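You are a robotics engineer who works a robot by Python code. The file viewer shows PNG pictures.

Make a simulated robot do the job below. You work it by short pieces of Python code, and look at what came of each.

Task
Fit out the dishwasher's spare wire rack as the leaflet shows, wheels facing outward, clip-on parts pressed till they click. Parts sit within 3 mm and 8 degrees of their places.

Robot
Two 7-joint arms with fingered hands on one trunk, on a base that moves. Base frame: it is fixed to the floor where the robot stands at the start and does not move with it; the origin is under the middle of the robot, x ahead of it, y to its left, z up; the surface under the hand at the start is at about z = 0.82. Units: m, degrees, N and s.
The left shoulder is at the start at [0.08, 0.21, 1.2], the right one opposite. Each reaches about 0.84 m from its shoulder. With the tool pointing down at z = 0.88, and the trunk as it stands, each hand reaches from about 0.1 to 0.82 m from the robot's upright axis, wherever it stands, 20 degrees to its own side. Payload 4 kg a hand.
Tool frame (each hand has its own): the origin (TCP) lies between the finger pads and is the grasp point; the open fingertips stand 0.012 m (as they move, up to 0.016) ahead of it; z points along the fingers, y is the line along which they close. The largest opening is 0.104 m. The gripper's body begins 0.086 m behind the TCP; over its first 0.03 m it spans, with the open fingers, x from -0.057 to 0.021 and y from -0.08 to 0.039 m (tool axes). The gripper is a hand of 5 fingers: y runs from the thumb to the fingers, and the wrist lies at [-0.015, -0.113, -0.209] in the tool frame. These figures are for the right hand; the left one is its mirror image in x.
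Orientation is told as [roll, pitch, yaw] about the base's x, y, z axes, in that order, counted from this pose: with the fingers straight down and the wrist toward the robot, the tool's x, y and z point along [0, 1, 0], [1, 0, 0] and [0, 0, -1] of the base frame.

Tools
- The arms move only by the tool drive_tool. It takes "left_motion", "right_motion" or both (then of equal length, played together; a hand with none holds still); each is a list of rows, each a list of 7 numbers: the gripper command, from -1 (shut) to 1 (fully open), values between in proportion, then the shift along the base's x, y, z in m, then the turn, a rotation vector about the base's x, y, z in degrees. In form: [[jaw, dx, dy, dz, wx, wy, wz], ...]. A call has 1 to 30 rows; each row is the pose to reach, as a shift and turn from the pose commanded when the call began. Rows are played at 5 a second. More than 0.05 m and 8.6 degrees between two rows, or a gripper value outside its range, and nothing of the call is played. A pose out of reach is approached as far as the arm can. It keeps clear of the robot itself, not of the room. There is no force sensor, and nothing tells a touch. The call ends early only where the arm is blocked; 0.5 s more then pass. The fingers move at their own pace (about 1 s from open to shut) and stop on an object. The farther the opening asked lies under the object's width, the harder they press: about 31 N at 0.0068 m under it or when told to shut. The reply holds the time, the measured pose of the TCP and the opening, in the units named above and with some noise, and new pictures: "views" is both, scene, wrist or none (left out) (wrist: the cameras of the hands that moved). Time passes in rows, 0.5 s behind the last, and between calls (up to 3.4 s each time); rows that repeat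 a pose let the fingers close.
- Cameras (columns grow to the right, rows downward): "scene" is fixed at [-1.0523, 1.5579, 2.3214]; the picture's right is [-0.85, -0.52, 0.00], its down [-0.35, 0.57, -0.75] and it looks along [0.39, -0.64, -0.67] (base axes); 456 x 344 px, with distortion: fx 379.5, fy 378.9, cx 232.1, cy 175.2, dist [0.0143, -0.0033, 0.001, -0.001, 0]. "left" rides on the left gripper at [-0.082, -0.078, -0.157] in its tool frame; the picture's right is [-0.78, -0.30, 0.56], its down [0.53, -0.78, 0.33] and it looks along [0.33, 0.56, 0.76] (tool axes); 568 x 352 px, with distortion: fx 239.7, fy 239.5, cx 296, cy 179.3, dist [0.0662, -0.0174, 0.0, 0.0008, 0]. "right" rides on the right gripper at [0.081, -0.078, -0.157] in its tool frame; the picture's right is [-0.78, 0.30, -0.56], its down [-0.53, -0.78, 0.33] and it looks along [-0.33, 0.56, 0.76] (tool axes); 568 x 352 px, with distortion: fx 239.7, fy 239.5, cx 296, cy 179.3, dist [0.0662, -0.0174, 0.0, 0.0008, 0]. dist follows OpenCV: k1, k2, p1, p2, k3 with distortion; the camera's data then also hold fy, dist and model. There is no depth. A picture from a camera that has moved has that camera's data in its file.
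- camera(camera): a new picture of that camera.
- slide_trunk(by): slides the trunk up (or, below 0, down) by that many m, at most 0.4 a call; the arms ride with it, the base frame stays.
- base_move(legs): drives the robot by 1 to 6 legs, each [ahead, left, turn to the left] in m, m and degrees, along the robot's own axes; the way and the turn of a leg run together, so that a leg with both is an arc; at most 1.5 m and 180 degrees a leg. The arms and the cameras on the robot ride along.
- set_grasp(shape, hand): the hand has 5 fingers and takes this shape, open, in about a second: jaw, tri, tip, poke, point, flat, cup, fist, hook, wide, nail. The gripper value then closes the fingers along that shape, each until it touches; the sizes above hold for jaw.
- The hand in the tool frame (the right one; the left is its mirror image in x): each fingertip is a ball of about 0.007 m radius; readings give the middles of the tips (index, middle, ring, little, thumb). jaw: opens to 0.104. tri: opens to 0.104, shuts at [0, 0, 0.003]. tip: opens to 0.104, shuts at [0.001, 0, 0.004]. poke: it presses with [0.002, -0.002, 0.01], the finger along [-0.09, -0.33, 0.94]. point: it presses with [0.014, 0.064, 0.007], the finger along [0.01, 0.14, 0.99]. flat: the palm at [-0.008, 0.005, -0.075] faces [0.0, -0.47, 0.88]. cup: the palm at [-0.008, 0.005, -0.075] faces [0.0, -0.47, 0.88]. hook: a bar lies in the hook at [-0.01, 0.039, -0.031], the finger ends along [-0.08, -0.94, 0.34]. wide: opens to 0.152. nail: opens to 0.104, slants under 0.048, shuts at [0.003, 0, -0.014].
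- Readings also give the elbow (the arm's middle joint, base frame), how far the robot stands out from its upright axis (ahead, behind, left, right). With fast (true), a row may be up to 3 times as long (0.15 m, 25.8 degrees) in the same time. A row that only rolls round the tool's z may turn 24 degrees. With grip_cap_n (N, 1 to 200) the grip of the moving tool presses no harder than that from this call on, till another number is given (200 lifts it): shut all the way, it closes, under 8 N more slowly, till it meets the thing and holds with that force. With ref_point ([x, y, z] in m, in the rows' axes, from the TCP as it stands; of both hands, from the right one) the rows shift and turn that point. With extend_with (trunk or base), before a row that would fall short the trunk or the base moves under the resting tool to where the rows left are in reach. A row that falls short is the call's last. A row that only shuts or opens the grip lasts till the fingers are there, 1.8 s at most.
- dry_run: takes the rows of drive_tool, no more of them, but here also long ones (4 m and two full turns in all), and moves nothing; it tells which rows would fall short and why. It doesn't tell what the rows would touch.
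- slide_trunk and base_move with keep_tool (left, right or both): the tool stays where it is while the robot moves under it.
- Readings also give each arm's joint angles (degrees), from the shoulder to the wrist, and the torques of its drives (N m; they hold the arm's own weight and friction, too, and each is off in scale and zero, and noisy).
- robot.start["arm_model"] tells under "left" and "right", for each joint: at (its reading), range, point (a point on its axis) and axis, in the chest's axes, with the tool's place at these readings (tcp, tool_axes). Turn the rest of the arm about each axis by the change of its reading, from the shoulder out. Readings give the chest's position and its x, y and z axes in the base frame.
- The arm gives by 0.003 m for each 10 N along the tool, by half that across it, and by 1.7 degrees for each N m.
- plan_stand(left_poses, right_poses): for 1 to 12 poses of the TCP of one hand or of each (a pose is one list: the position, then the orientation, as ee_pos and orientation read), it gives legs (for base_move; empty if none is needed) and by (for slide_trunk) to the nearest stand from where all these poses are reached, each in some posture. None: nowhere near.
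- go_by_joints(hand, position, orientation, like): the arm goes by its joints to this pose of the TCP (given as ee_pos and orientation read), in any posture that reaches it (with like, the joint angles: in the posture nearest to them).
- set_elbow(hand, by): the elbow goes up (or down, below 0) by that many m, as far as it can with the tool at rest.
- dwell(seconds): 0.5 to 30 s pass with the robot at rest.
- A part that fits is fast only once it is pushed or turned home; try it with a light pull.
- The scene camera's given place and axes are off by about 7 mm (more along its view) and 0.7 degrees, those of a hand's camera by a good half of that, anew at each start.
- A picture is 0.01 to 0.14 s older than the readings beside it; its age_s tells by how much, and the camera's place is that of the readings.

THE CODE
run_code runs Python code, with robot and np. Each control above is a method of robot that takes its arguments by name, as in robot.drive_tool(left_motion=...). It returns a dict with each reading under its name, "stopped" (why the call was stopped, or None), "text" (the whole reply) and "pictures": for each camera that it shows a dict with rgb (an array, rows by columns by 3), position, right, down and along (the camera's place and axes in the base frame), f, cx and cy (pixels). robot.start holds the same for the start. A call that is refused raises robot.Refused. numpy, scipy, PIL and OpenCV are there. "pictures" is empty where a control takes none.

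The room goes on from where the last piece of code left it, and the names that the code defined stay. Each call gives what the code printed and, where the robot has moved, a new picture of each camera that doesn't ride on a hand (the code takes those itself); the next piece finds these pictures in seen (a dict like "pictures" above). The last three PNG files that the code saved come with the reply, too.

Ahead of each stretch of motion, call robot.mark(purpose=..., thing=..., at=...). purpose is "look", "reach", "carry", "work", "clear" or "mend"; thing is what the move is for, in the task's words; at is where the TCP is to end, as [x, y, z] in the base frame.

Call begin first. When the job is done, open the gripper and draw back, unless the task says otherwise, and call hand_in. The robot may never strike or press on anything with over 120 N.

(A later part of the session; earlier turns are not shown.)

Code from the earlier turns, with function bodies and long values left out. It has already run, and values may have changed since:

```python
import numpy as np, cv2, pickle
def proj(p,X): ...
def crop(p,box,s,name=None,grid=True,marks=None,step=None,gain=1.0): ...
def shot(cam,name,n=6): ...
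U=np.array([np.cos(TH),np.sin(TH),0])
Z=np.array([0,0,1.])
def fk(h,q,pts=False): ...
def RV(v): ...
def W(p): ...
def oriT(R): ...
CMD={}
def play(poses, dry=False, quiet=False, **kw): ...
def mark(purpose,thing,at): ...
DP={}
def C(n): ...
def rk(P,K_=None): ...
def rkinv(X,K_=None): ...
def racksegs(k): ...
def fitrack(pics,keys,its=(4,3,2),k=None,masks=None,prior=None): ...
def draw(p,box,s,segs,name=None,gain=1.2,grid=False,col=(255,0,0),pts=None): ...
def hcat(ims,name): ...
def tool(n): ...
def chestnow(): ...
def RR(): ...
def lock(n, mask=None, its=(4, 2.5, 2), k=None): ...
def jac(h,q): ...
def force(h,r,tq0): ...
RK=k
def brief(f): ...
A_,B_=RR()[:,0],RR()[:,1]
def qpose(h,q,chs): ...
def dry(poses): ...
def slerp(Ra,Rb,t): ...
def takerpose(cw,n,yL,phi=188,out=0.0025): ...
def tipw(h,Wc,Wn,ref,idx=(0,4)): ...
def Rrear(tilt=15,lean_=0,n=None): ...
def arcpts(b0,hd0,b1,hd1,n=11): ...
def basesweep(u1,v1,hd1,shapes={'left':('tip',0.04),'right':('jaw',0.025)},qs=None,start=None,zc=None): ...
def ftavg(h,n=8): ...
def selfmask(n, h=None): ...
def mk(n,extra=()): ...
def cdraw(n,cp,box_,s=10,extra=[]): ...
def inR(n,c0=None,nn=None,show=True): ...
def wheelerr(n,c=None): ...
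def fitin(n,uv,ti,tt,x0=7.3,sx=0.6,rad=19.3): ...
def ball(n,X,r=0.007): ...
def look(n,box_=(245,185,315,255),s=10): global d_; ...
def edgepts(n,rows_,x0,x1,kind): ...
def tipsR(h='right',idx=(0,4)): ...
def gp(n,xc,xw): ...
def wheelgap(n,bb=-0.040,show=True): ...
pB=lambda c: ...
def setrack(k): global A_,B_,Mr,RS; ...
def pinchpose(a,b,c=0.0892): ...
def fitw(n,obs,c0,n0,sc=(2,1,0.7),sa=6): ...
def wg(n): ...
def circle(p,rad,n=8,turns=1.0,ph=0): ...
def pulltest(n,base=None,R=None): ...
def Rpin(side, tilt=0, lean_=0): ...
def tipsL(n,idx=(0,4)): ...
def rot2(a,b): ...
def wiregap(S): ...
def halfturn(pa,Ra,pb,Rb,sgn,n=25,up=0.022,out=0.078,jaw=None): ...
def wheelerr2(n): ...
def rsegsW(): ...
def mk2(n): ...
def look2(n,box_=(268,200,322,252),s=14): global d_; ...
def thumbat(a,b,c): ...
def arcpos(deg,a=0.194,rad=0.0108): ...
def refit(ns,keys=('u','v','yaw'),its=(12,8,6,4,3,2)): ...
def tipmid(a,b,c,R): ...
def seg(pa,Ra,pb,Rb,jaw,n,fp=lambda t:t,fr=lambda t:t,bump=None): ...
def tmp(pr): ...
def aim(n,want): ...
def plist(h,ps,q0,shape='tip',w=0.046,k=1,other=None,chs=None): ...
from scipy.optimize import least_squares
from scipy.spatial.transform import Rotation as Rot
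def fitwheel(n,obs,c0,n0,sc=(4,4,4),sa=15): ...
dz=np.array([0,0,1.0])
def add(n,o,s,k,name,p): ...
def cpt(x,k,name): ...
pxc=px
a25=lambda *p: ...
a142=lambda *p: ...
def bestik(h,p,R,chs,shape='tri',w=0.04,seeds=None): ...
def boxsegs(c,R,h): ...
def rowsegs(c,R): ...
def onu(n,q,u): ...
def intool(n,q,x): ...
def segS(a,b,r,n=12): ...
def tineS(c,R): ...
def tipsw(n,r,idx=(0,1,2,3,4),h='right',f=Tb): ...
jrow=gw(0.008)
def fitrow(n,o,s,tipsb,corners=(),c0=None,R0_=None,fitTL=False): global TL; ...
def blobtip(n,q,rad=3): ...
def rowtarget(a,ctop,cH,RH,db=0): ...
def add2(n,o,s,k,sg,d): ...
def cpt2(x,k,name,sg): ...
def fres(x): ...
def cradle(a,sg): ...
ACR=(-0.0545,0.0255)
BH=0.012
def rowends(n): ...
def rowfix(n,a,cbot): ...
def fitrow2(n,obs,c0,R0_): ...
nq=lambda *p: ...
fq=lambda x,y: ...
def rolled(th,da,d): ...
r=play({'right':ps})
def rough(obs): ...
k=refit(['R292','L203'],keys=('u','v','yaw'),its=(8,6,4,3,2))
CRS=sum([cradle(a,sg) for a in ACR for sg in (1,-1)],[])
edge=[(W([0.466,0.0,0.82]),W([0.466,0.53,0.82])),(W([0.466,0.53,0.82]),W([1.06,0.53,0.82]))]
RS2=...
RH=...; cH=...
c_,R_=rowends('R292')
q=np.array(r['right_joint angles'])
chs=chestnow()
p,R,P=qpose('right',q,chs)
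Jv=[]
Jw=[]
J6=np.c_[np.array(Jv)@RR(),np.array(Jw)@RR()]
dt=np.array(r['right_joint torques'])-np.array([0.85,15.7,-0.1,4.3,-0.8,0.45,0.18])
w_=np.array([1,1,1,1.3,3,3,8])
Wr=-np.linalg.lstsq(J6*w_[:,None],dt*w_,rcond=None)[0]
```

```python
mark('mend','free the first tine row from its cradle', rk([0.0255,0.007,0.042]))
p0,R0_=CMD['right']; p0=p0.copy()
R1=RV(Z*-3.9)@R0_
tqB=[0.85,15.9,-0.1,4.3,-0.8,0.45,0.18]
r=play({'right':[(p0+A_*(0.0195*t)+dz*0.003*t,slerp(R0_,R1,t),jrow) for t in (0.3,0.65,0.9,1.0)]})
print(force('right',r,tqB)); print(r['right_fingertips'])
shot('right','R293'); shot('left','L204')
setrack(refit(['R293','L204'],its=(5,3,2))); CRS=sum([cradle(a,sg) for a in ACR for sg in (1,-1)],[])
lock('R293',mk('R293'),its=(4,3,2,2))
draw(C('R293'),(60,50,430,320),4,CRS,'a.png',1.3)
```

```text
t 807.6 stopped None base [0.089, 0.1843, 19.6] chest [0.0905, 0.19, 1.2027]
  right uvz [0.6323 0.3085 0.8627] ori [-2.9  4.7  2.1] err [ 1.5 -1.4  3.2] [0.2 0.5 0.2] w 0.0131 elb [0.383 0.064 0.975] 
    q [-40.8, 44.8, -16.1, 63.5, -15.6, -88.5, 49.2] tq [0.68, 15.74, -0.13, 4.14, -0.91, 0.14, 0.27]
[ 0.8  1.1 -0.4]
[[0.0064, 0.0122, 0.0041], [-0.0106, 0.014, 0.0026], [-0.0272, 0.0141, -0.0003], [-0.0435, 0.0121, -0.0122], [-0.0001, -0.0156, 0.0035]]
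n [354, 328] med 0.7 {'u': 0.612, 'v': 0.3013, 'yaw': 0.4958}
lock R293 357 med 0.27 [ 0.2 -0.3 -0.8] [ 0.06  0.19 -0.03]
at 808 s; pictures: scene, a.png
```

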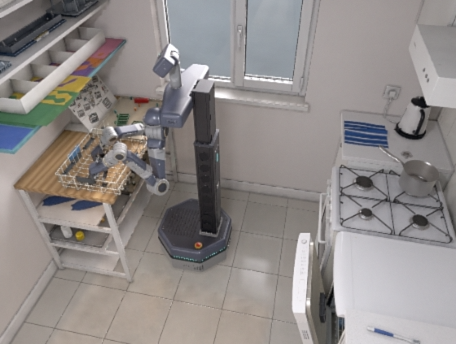

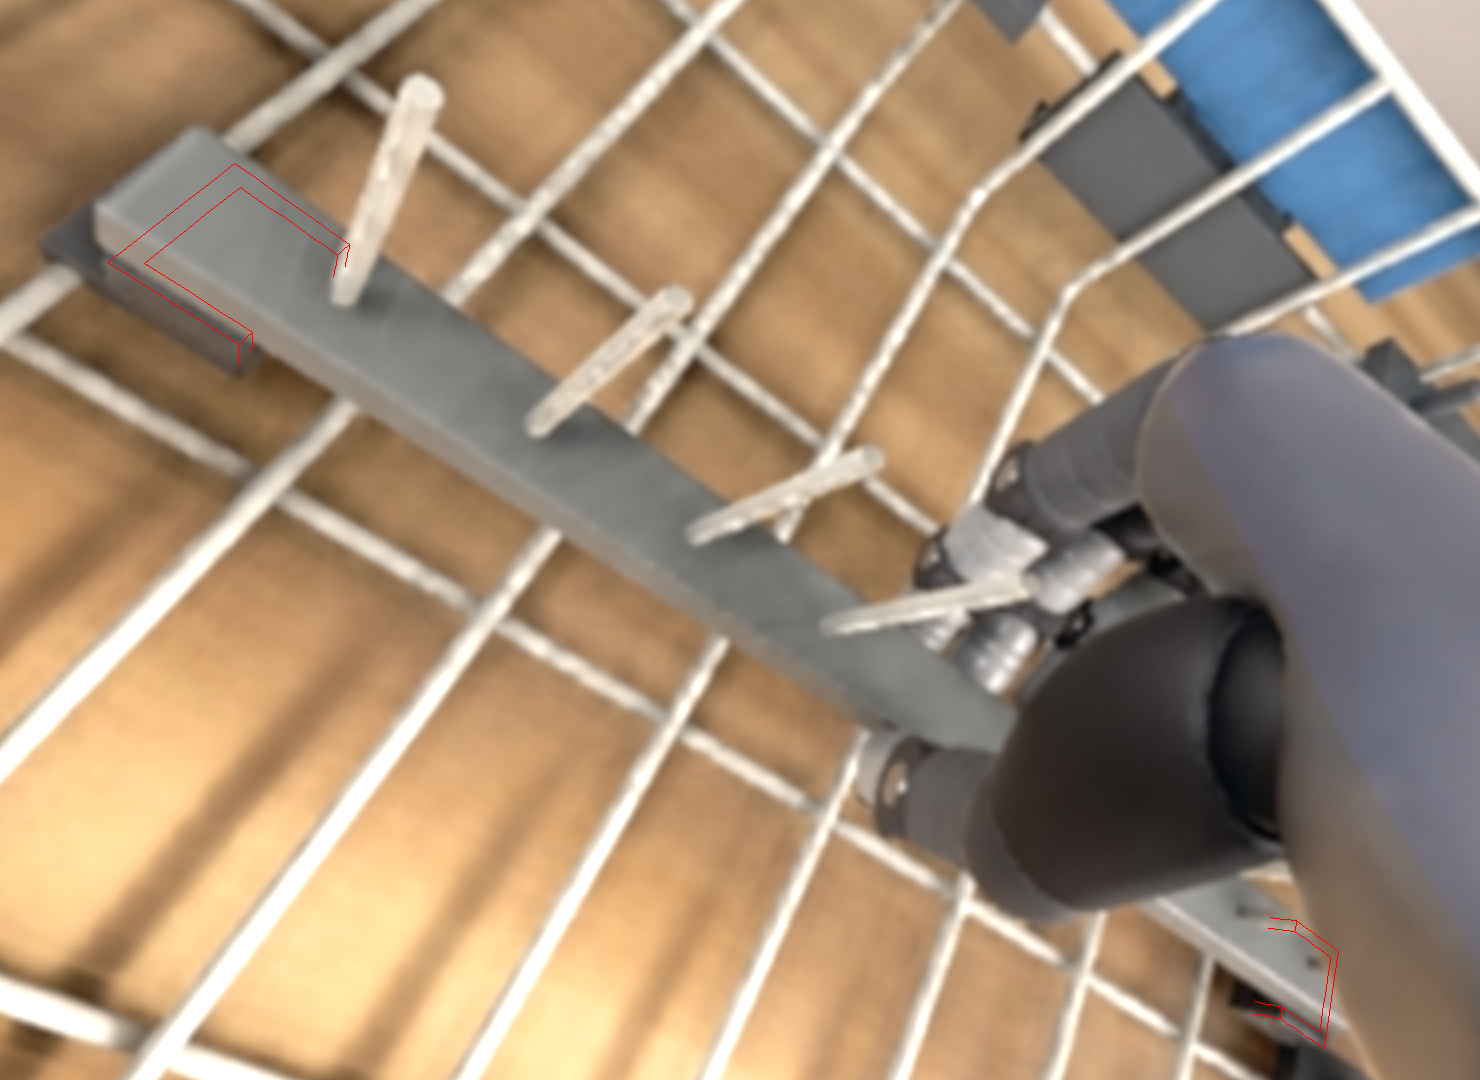

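```python
cH,RH=fitrow('R293',(60,50),4,[(0.125,(422,94),(345,298)),(0.095,(673,300),(538,427)),(0.065,(866,459),(696,536)),(0.035,(1026,583),(829,629))],[((0.149,-0.009,0),(197,124)),((0.149,0.009,0),(95,203)),((-0.095,0,0),(1244,912)),((-0.125,0,0),(1314,964))],c0=cH,R0_=RH)
c_,R_=rowends('R293')
p0,R0_=CMD['right']; p0=p0.copy()
R1=RV(A_*-5.0)@R0_
r=play({'right':[(p0+dz*0.004*t,slerp(R0_,R1,min(1,t/2)),jrow) for t in (1,2,3)]})
print(force('right',r,tqB))
shot('right','R294'); lock('R294',mk('R294'),its=(4,3,2,2)); c_,R_=rowends('R294')
draw(C('R294'),(60,50,430,320),4,CRS+rowsegs(c_,R_),'a.png',1.3)
```

```text
c [-8.4 -1.1 -1.3] rot [-5.43  6.42 -0.3 ] dTL 0.0 rms 1.27 sd [0.1  0.23 0.24 0.22 0.1  0.1  2.  ]
bottom ends [array([ 16.5, 149.1,  41.1]), array([  25.4, -148.1,   22.2])] roll -0.7
t 809.3 stopped None base [0.0891, 0.1844, 19.6] chest [0.0905, 0.19, 1.2027]
  right uvz [0.6332 0.308  0.873 ] ori [-8.1  4.3  1.6] err [ 2.4 -1.9  1.5] [ 0.1 -0.   0.1] w 0.0131 elb [0.391 0.08  0.986] 
    q [-42.3, 48.4, -17.4, 59.5, -17.4, -92.0, 48.6] tq [0.83, 16.05, -0.41, 3.99, -0.93, 0.26, 0.2]
[ 0.3  0.7 -0.3]
lock R294 345 med 0.23 [-0.1 -0.9 -0.5] [ 0.1   0.13 -0.19]
bottom ends [array([ 16.9, 149.1,  38.7]), array([  25.5, -148.7,   46.5])] roll -1.1
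at 809 s; pictures: scene, a.png
```

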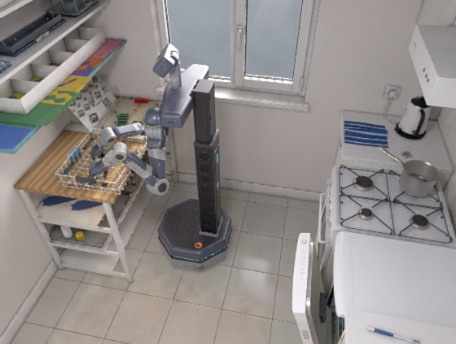

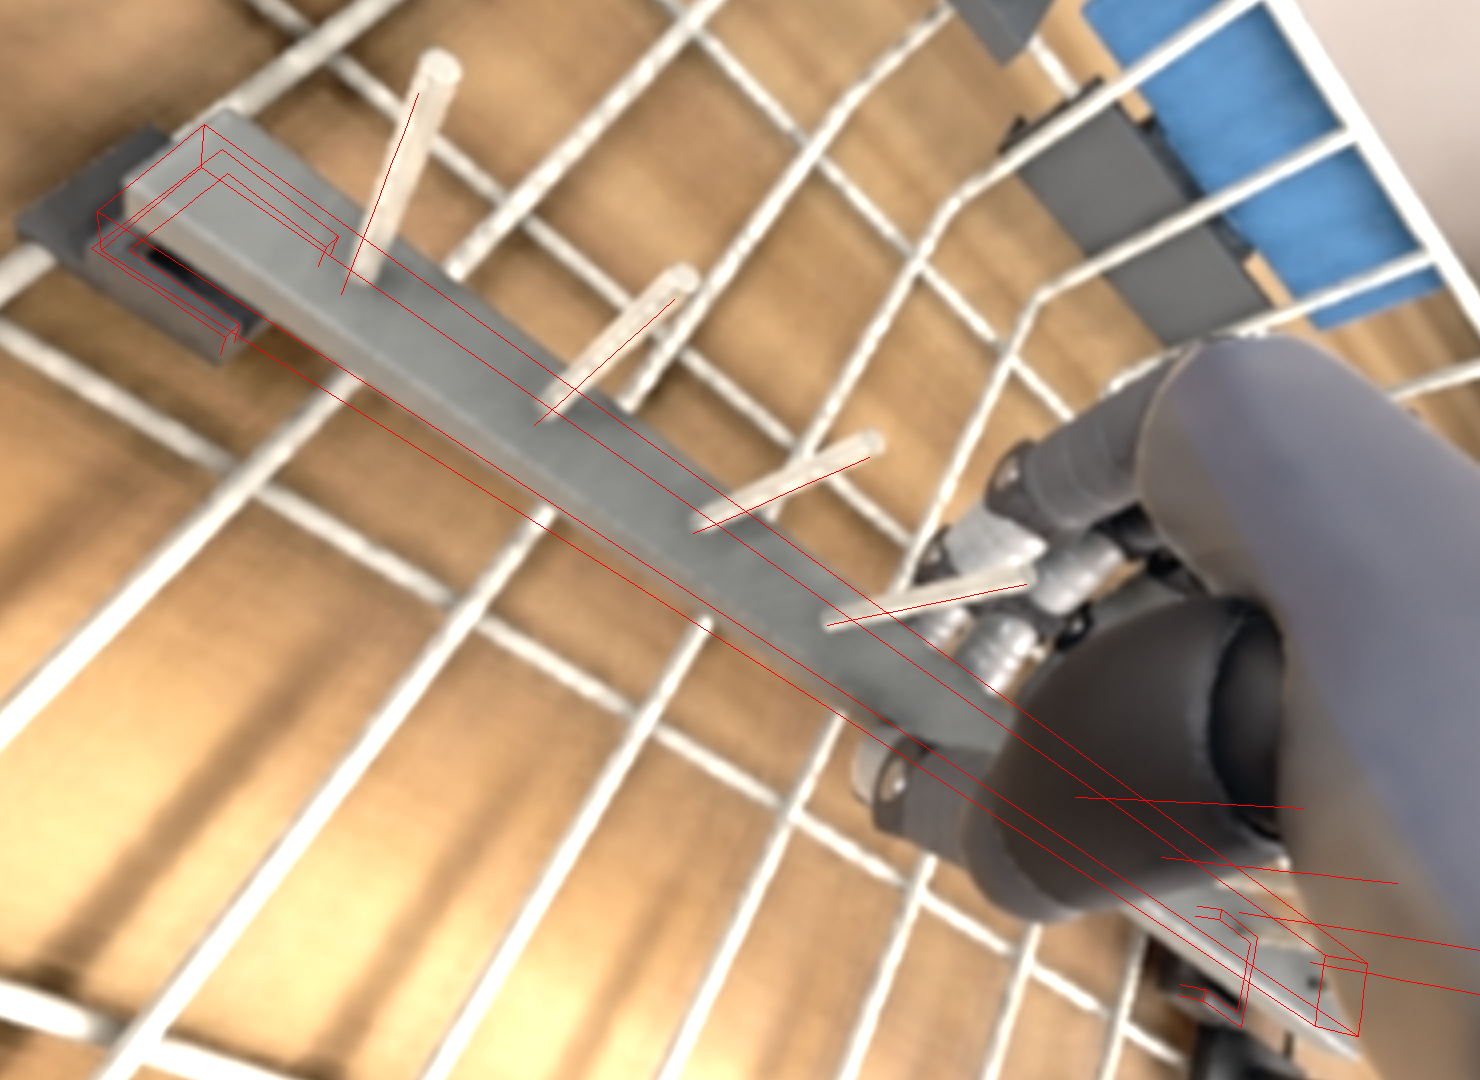

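```python
cH,RH=fitrow('R294',(60,50),4,[(0.125,(439,68),(364,283)),(0.095,(680,280),(548,415)),(0.065,(868,443),(700,527)),(0.035,(1022,575),(830,622))],[((0.149,-0.009,0),(223,106)),((0.149,0.009,0),(124,183)),((-0.095,0,0),(1241,927)),((-0.125,0,0),(1316,984))],c0=cH,R0_=RH)
c_,R_=rowends('R294')
def rowfix(n,a,cbot,roll=0):
    tp,tR=tool(n); Rw=RV(B_*roll)@np.c_[B_,-A_,Z]; RW=Rw@RH.T
    pW=rk([a,0,cbot])+Rw[:,2]*BH-RW@cH
    return CMD['right'][0]+pW-tp, RW@tR.T@CMD['right'][1]
p0,R0_=CMD['right']; p0=p0.copy()
p1,R1=rowfix('R294',ACR[0]+0.002,0.029,-9); print((rkinv(p1)-rkinv(p0))*1000,oriT(R1))
mark('carry','first tine row to the front cradles', p1-dz*0.015)
ps=[(p0+(p1-p0)*np.array([t,t,tz]),slerp(R0_,R1,t),jrow) for t,tz in ((0.15,-0.1),(0.5,-0.1),(0.85,0.1),(1,0.5),(1,1))]
q=plist('right',ps,r['right_joint angles'],shape='jaw',w=0.016,k=2)
r=play({'right':ps}); tqR=r['right_joint torques']; print(force('right',r,tqB))
shot('right','R295'); lock('R295',mk('R295'),its=(4,3,2,2)); c_,R_=rowends('R295')
draw(C('R295'),(60,50,430,320),4,CRS+rowsegs(c_,R_),'a.png',1.3)
```

```text
c [-8.1 -1.5 -1.4] rot [-5.09  6.    1.75] dTL 0.0 rms 1.14 sd [0.1  0.23 0.24 0.23 0.1  0.11 2.  ]
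bottom ends [array([ 21.8, 149.2,  37.6]), array([  19.7, -148.6,   47.9])] roll -0.9
[-74.67446344  -0.63401035 -13.40126973] [-6.4 -3.8  2. ]
0 [ 8.  8. 52.] room 0.242 tab 0.040 rackH -0.016 wireH 118.600 rackA 0.009  e 0.000 [-43.  47. -18.  62. -18. -93.  50.]
2 [-45.   8.  50.] room 0.311 tab 0.039 rackH -0.016 wireH 67.800 rackA 0.013  e 0.001 [-46.  38. -22.  75. -25. -96.  56.]
4 [-56.   8.  38.] room 0.332 tab 0.027 rackH -0.018 wireH 49.300 rackA 0.016  e 0.000 [-47.  35. -23.  76. -26. -95.  58.]
t 810.7 stopped None base [0.0891, 0.1844, 19.6] chest [0.0903, 0.1899, 1.2027]
  right uvz [0.5593 0.3065 0.859 ] ori [-6.6 -3.6  2.2] err [ 3.1 -2.1  0.9] [-0.2  0.2  0.2] w 0.014 elb [0.34  0.046 0.945] 
    q [-46.4, 34.8, -22.9, 77.1, -26.2, -95.6, 57.2] tq [0.74, 13.62, 0.26, 3.9, -1.0, 0.16, 0.17]
[-0.2  1.4  1.9]
lock R295 430 med 0.22 [ 0.3 -0.1 -0.5] [ 0.19  0.04 -0.18]
bottom ends [array([-53.4, 147.5,  28.9]), array([ -52.9, -150.5,   29.6])] roll -8.9
at 811 s; pictures: scene, a.png
```

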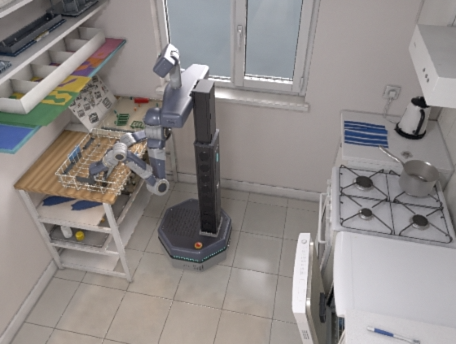

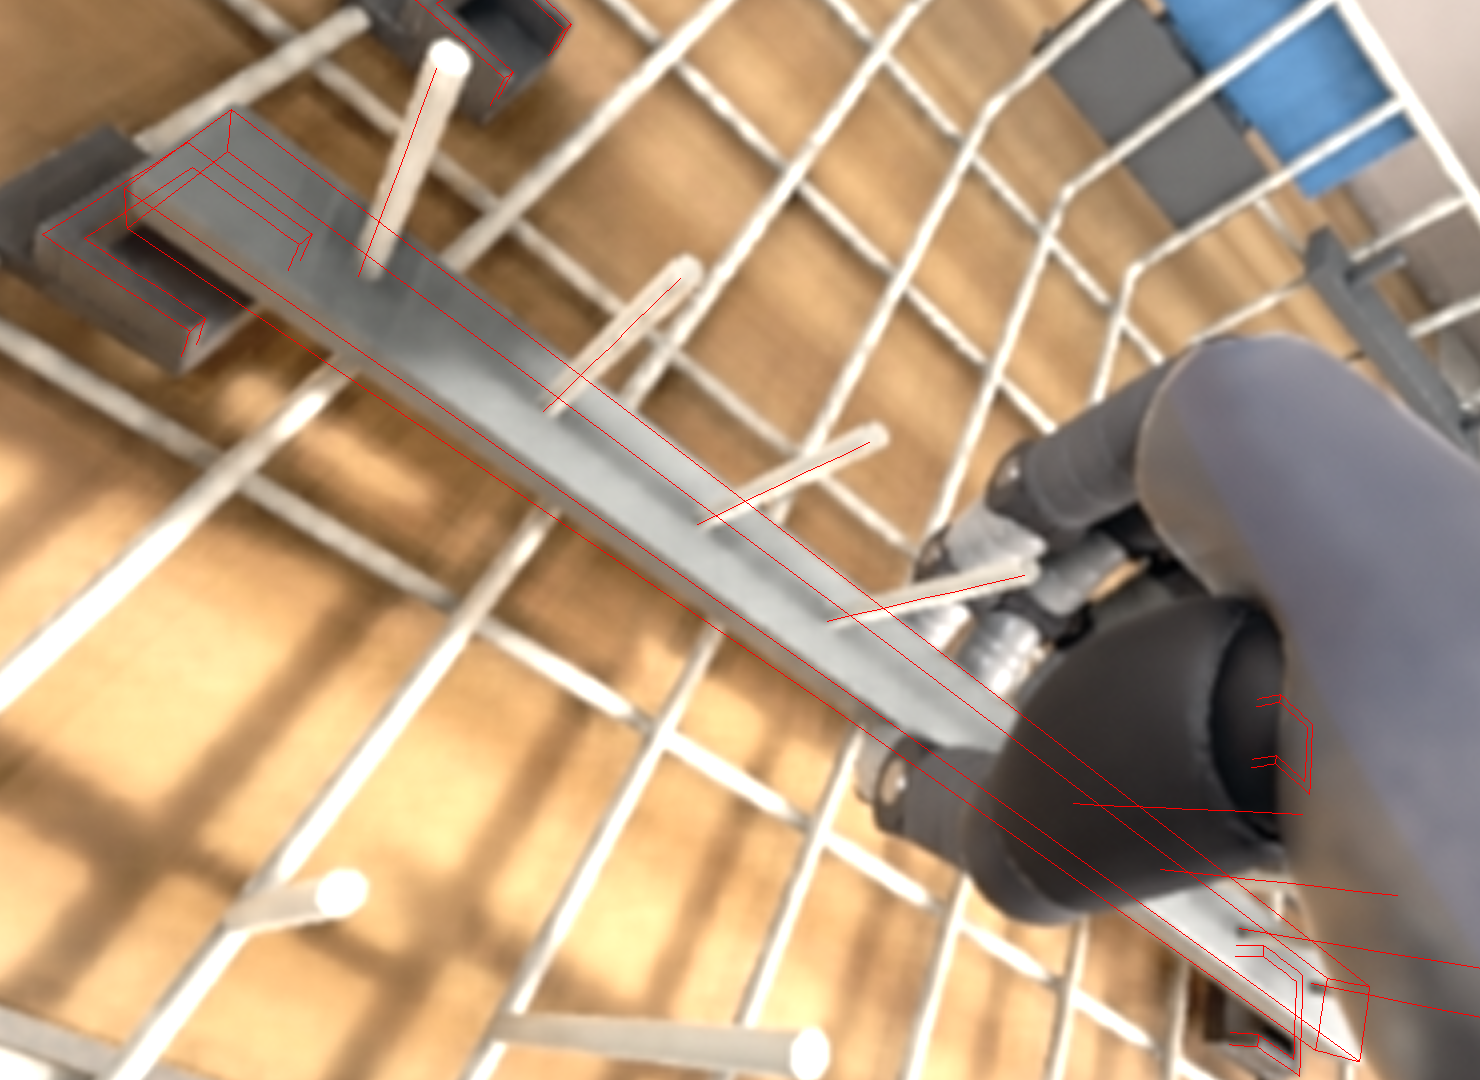

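```python
p0,R0_=CMD['right']; p0=p0.copy(); tp,tR=tool('R295')
piv=p0+(c_+R_@[0,0.009,-BH]-tp); piv=piv-B_*((piv-p0)@B_)
Ry=RV(Z*0.25)
def rolled(th,da,d,db=0.0015):
    Q=RV(B_*th); return (piv+Q@(p0-piv)+A_*da+B_*db-dz*d,Q@Ry@R0_,jrow)
r=play({'right':[rolled(0,0.0003,0.004),rolled(0,0.0003,0.008),rolled(0,-0.0005,0.009),rolled(1,-0.0025,0.0093),rolled(3,-0.0035,0.010),rolled(6,-0.0035,0.012)]})
print(force('right',r,tqR))
shot('right','R296'); lock('R296',mk('R296'),its=(4,3,2,2)); c_,R_=rowends('R296')
draw(C('R296'),(60,50,430,320),4,CRS,'a.png',1.3)
```

```text
t 812.4 stopped None base [0.0892, 0.1844, 19.6] chest [0.0909, 0.1899, 1.2027]
  right uvz [0.5562 0.3082 0.8482] ori [-6.3  2.2  2.4] err [ 2.5 -1.9  3.1] [-0.1  0.   0.1] w 0.014 elb [0.348 0.051 0.952] 
    q [-46.4, 36.6, -20.4, 73.9, -21.1, -95.8, 55.5] tq [-0.35, 12.71, -1.03, 4.25, -0.19, 0.0, 0.2]
[ 3.5 -0.9  0.2]
lock R296 432 med 0.28 [ 0.7 -0.7 -1.7] [ 0.13  0.18 -0.13]
bottom ends [array([-56.4, 150.5,  17.7]), array([ -54.9, -147.5,   17.4])] roll -2.9
at 812 s; pictures: scene, a.png
```

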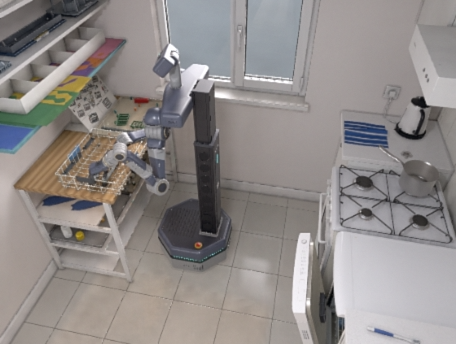

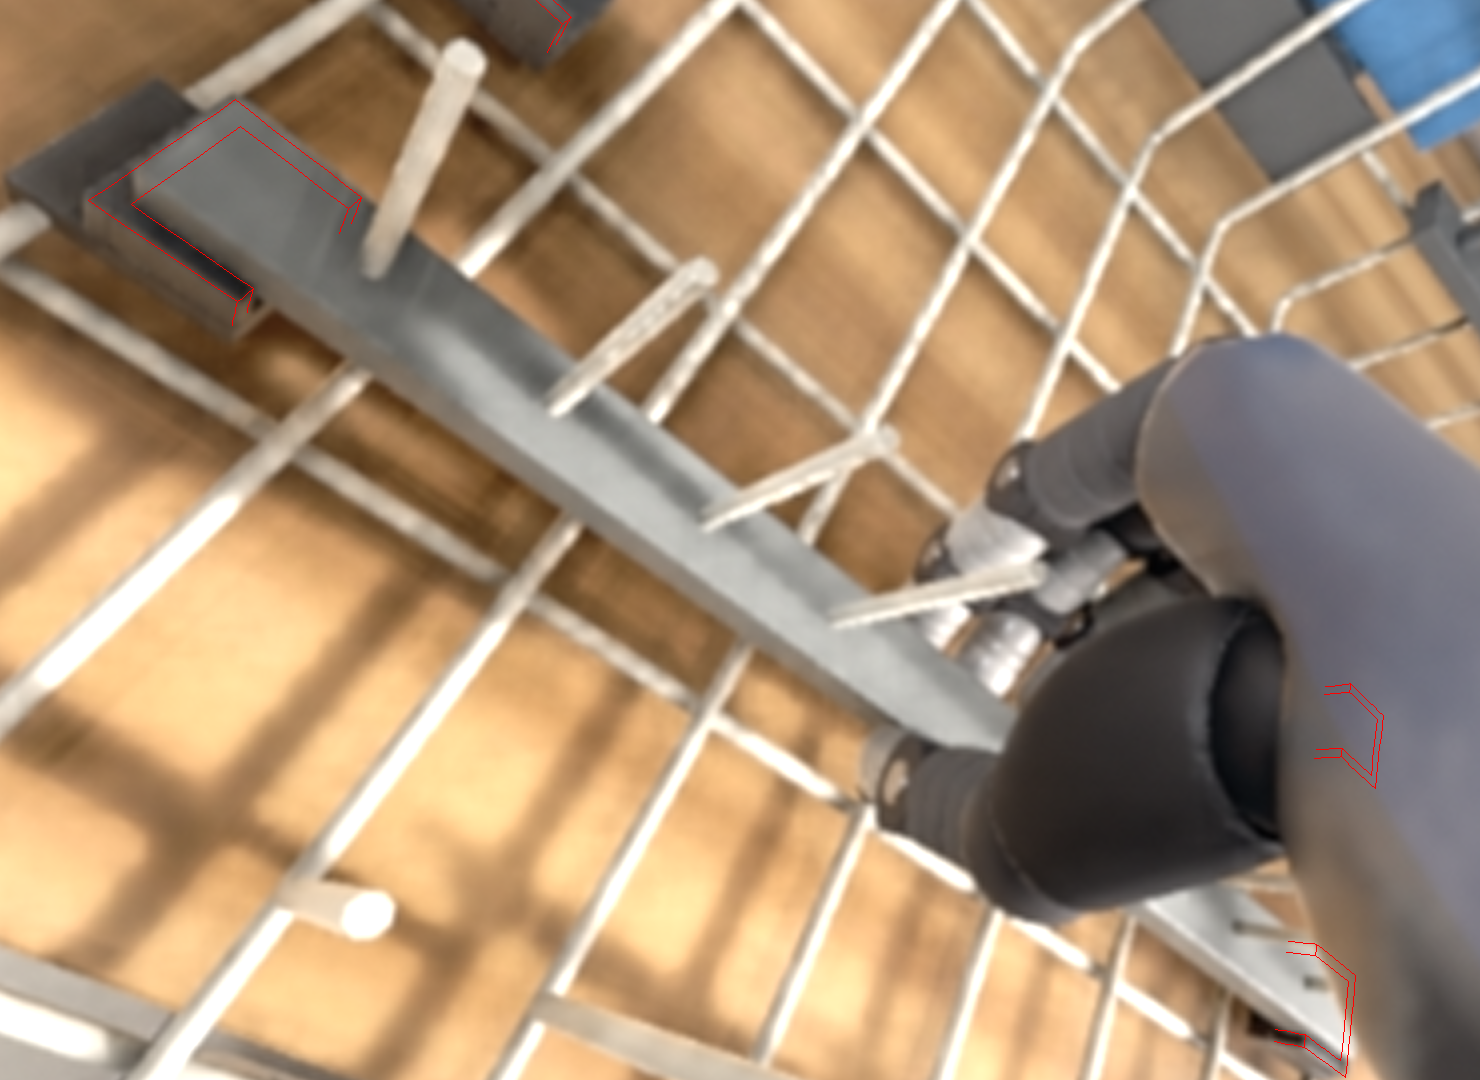

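```python
cH,RH=fitrow('R296',(60,50),4,[(0.125,(463,58),(374,272)),(0.095,(701,272),(557,410)),(0.065,(882,440),(708,524)),(0.035,(1034,573),(835,620))],[((0.149,-0.009,0),(240,96)),((0.149,0.009,0),(136,172)),((-0.095,0,0),(1239,928)),((-0.125,0,0),(1311,983))],c0=cH,R0_=RH)
c_,R_=rowends('R296')
for x in (0.149,-0.149): print([(rkinv(c_+R_@[x,y,z])*1000).round(1).tolist() for y in (-0.009,0.009) for z in (0,-BH)])
shot('left','L205'); lock('L205',mk('L205'),its=(4,3,2,2))
hcat([draw(C('R296'),(55,55,175,165),7,rowsegs(c_,R_)+CRS,None,1.8),draw(C('L205'),(440,165,520,235),11,rowsegs(c_,R_)+CRS,None,1.4)],'a.png')
```

```text
c [-8.6 -1.  -1.7] rot [-4.72  6.73  2.07] dTL 0.0 rms 0.94 sd [0.1  0.23 0.24 0.23 0.1  0.11 2.  ]
bottom ends [array([-55.1, 150.2,  19.9]), array([ -55.4, -147.8,   15.8])] roll -2.5
[[-46.6, 150.0, 32.3], [-46.1, 150.2, 20.3], [-64.6, 150.0, 31.5], [-64.1, 150.2, 19.5]]
[[-46.9, -148.0, 28.2], [-46.4, -147.8, 16.2], [-64.9, -148.0, 27.4], [-64.4, -147.8, 15.4]]
lock L205 435 med 0.15 [ 1.9  2.3 -0.8] [-0.08 -0.08 -0.16]
at 812 s; pictures: a.png
```

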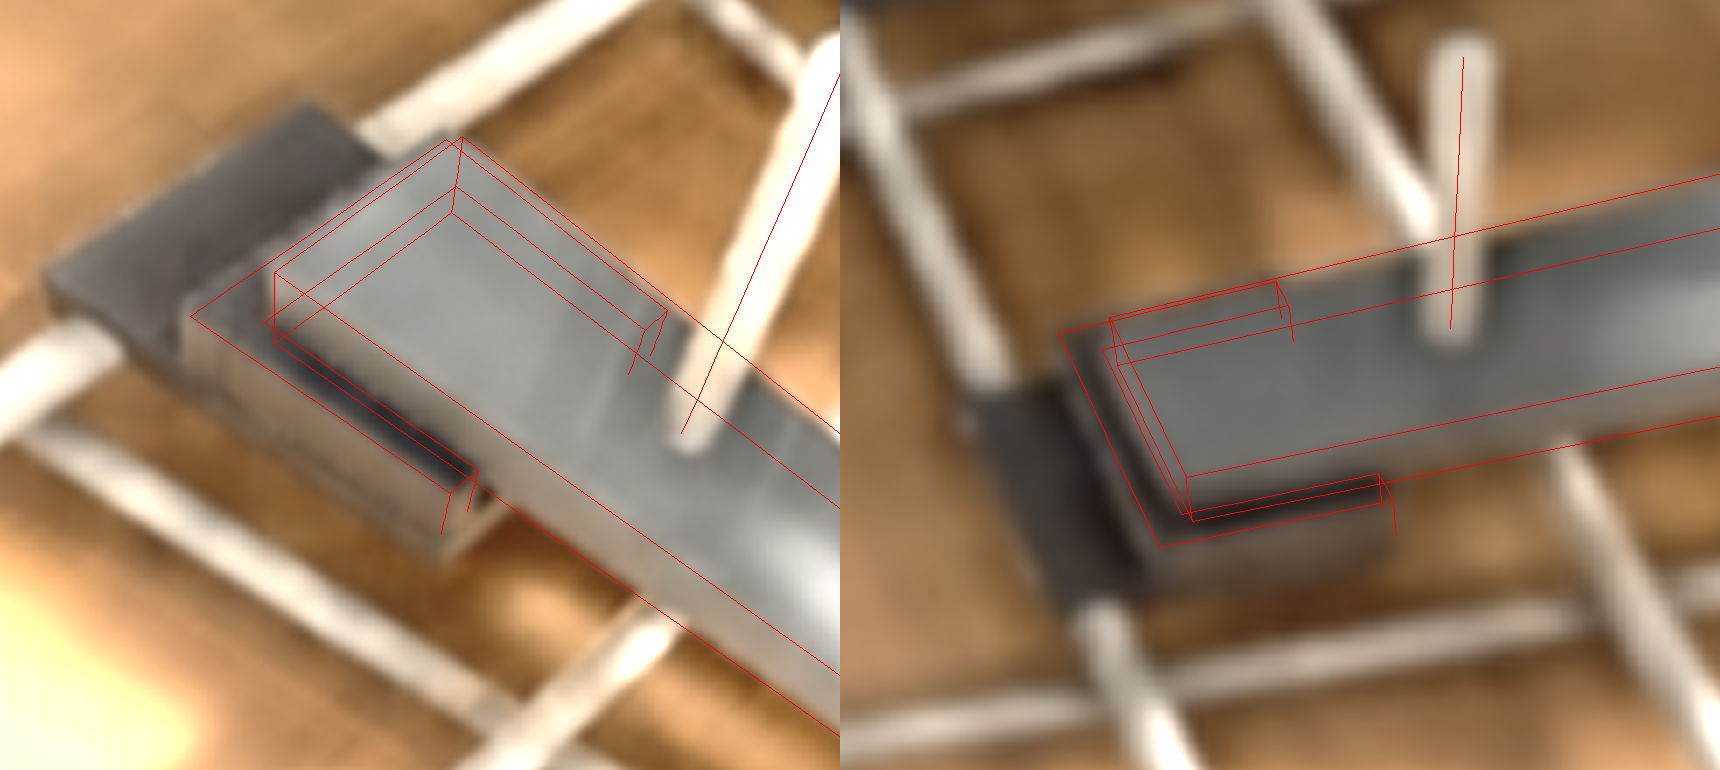

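```python
mark('work','press first tine row into the front cradles', rk([ACR[0],0.007,0.022]))
p0,R0_=CMD['right']; p0=p0.copy(); R1=RV(B_*2)@RV(A_*-0.8)@R0_
pq=p0+A_*0.002-B_*0.0015
r=play({'right':[(pq-dz*d,R1,jrow) for d in (0.001,0.004,0.008,0.011)]})
print(force('right',r,tqR))
shot('right','R297'); lock('R297',mk('R297'),its=(4,3,2,2)); c_,R_=rowends('R297')
cS=rk([ACR[0],0,0.0125+BH]); RS_=np.c_[B_,-A_,Z]
draw(C('R297'),(60,50,430,320),4,CRS+rowsegs(cS,RS_),'a.png',1.3)
```

```text
t 813.4 stopped None base [0.089, 0.1844, 19.6] chest [0.0906, 0.19, 1.2022]
  right uvz [0.5581 0.3079 0.8408] ori [-6.9  3.9  2.4] err [ 2.3 -0.8  6.7] [ 0.1 -0.3  0.1] w 0.0143 elb [0.348 0.053 0.953] 
    q [-46.2, 37.5, -19.7, 71.5, -19.8, -95.4, 54.8] tq [0.67, 10.35, -0.37, 1.4, -0.09, 0.09, 0.26]
[-0.2 -1.5  8.1]
lock R297 421 med 0.3 [ 0.7  0.1 -0.5] [ 0.26  0.16 -0.07]
bottom ends [array([-53.8, 149.6,  12. ]), array([ -53.8, -148.4,   11.4])] roll -0.9
at 813 s; pictures: scene, a.png
```

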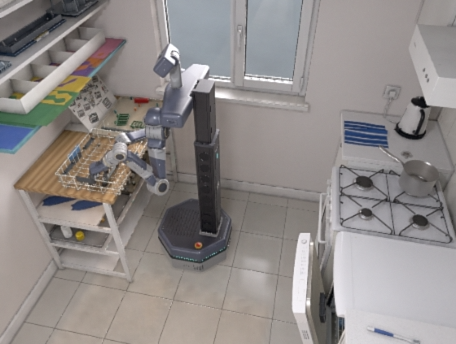

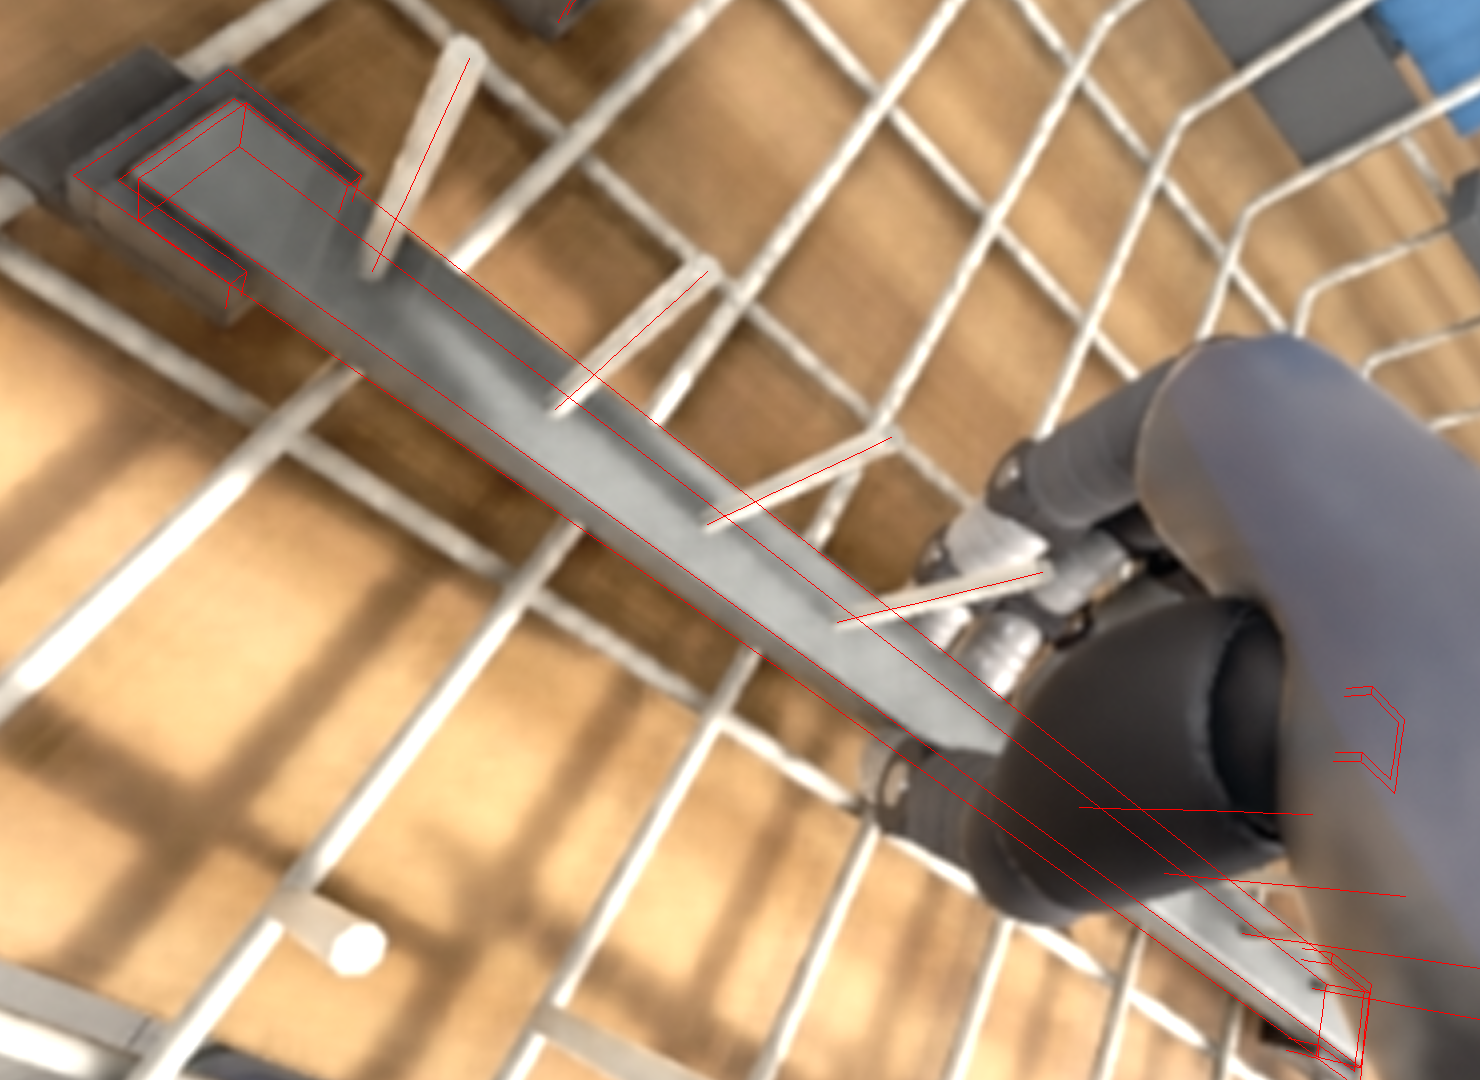

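```python
pq=CMD['right'][0].copy(); R1=CMD['right'][1].copy()
r=play({'right':[(pq-dz*d,R1,jrow) for d in (0.004,0.009,0.012)]},grip_cap_n=28)
print(force('right',r,tqR))
shot('right','R298'); lock('R298',mk('R298'),its=(4,3,2,2)); tipsw('R298',r,f=rkinv)
mark('work','light pull on first tine row', rk([ACR[0],0.007,0.026]))
r=play({'right':[(pq+dz*d,R1,jrow) for d in (-0.004,0.004,0.008,0.0105)]},grip_cap_n=16)
print(force('right',r,tqR))
shot('right','R299'); lock('R299',mk('R299'),its=(4,3,2,2)); tipsw('R299',r,f=rkinv)
hcat([draw(C(n),(55,45,195,165),6,CRS+rowsegs(cS,RS_),None,1.8) for n in ('R298','R299')],'a.png')
```

```text
t 814.2 stopped None base [0.0891, 0.1843, 19.6] chest [0.0884, 0.1865, 1.2027]
  right uvz [0.5591 0.3087 0.8394] ori [-6.7  3.5  2.4] err [ 3.4  0.  17.3] [ 0.3 -0.7  0.1] w 0.0136 elb [0.348 0.053 0.953] 
    q [-46.3, 37.5, -19.7, 70.8, -20.1, -94.3, 55.2] tq [0.53, 1.69, -0.44, -2.28, 1.7, 0.17, 0.29]
[-1.  -4.6 24.7]
lock R298 420 med 0.3 [ 0.5 -0.2 -0.3] [ 0.22  0.06 -0.03]
[[-41.0, 16.5, 14.2], [-40.2, -0.8, 17.5], [-40.2, -18.3, 21.0], [-38.0, -32.0, 35.1], [-67.3, 7.8, 17.8]]
t 815.3 stopped None base [0.0892, 0.1845, 19.6] chest [0.0911, 0.1917, 1.2021]
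  right uvz [0.5587 0.3078 0.847 ] ori [-7.   4.3  2.5] err [ 2.9 -0.9  2.4] [-0.   0.1  0.3] w 0.0146 elb [0.351 0.056 0.953] 
    q [-46.2, 37.7, -19.6, 72.3, -19.7, -96.4, 54.2] tq [0.98, 14.71, -0.08, 3.97, -1.0, 0.04, 0.16]
[ 0.5  0.4 -1.5]
lock R299 425 med 0.3 [0.5 0.1 0.2] [ 0.22  0.11 -0.1 ]
[[-40.7, 14.6, 20.2], [-40.6, -2.4, 23.6], [-40.6, -19.6, 28.6], [-38.8, -33.1, 41.8], [-68.4, 7.5, 24.2]]
at 815 s; pictures: scene, a.png
```

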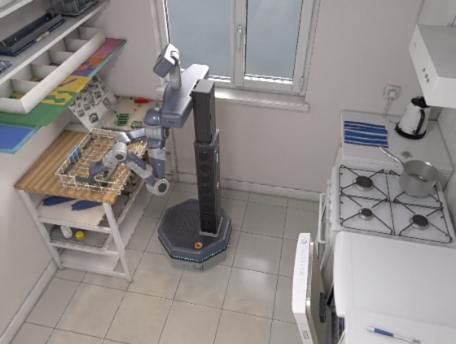

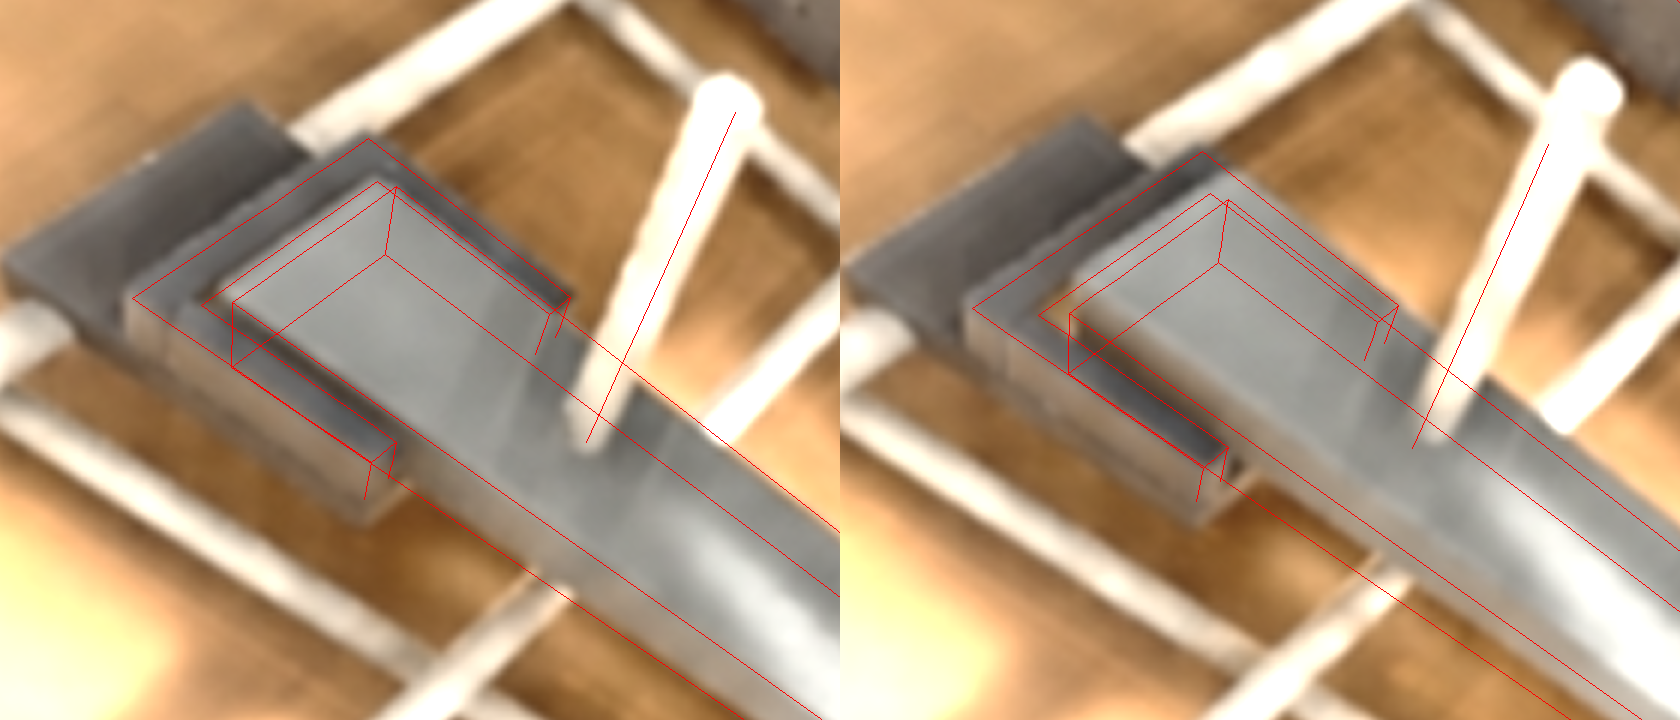

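```python
mark('mend','slide the rack back from the table edge', pq+A_*0.06)
pz=pq+dz*0.003
ps=[(pq+dz*0.006,R1,jrow),(pz,R1,jrow),(pz+U*0.004,R1,jrow)]+[(pz+U*d,R1,jrow) for d in (0.012,0.024,0.037,0.050,0.060,0.066,0.062,0.060)]
r=play({'right':ps})
print(force('right',r,tqB))
shot('right','R300'); shot('left','L206')
k=dict(RK); k['u']+=0.058; setrack(k)
setrack(refit(['R300','L206'],its=(10,7,5,3,2))); CRS=sum([cradle(a,sg) for a in ACR for sg in (1,-1)],[])
lock('R300',mk('R300'),its=(4,3,2,2))
cS=rk([ACR[0],0,0.0125+BH]); RS_=np.c_[B_,-A_,Z]
draw(C('R300'),(60,50,430,320),4,CRS+rowsegs(cS,RS_),'a.png',1.3)
```

```text
t 818.0 stopped None base [0.0893, 0.1844, 19.6] chest [0.0906, 0.1913, 1.2022]
  right uvz [0.6163 0.3077 0.8402] ori [-7.   4.4  2.3] err [ 0.5 -0.9  3.1] [-0.   0.2  0.1] w 0.013 elb [0.374 0.064 0.969] 
    q [-42.7, 43.4, -17.8, 61.5, -17.9, -88.9, 50.9] tq [2.12, 14.57, -0.02, 3.55, -1.6, 0.34, 0.19]
[-2.9  2.   2.1]
n [306, 416] med 0.257 {'u': 0.6658, 'v': 0.3003, 'yaw': 1.6681}
lock R300 408 med 0.27 [ 0.4 -2.1 -0.6] [0.22 0.1  0.2 ]
at 818 s; pictures: scene, a.png
```

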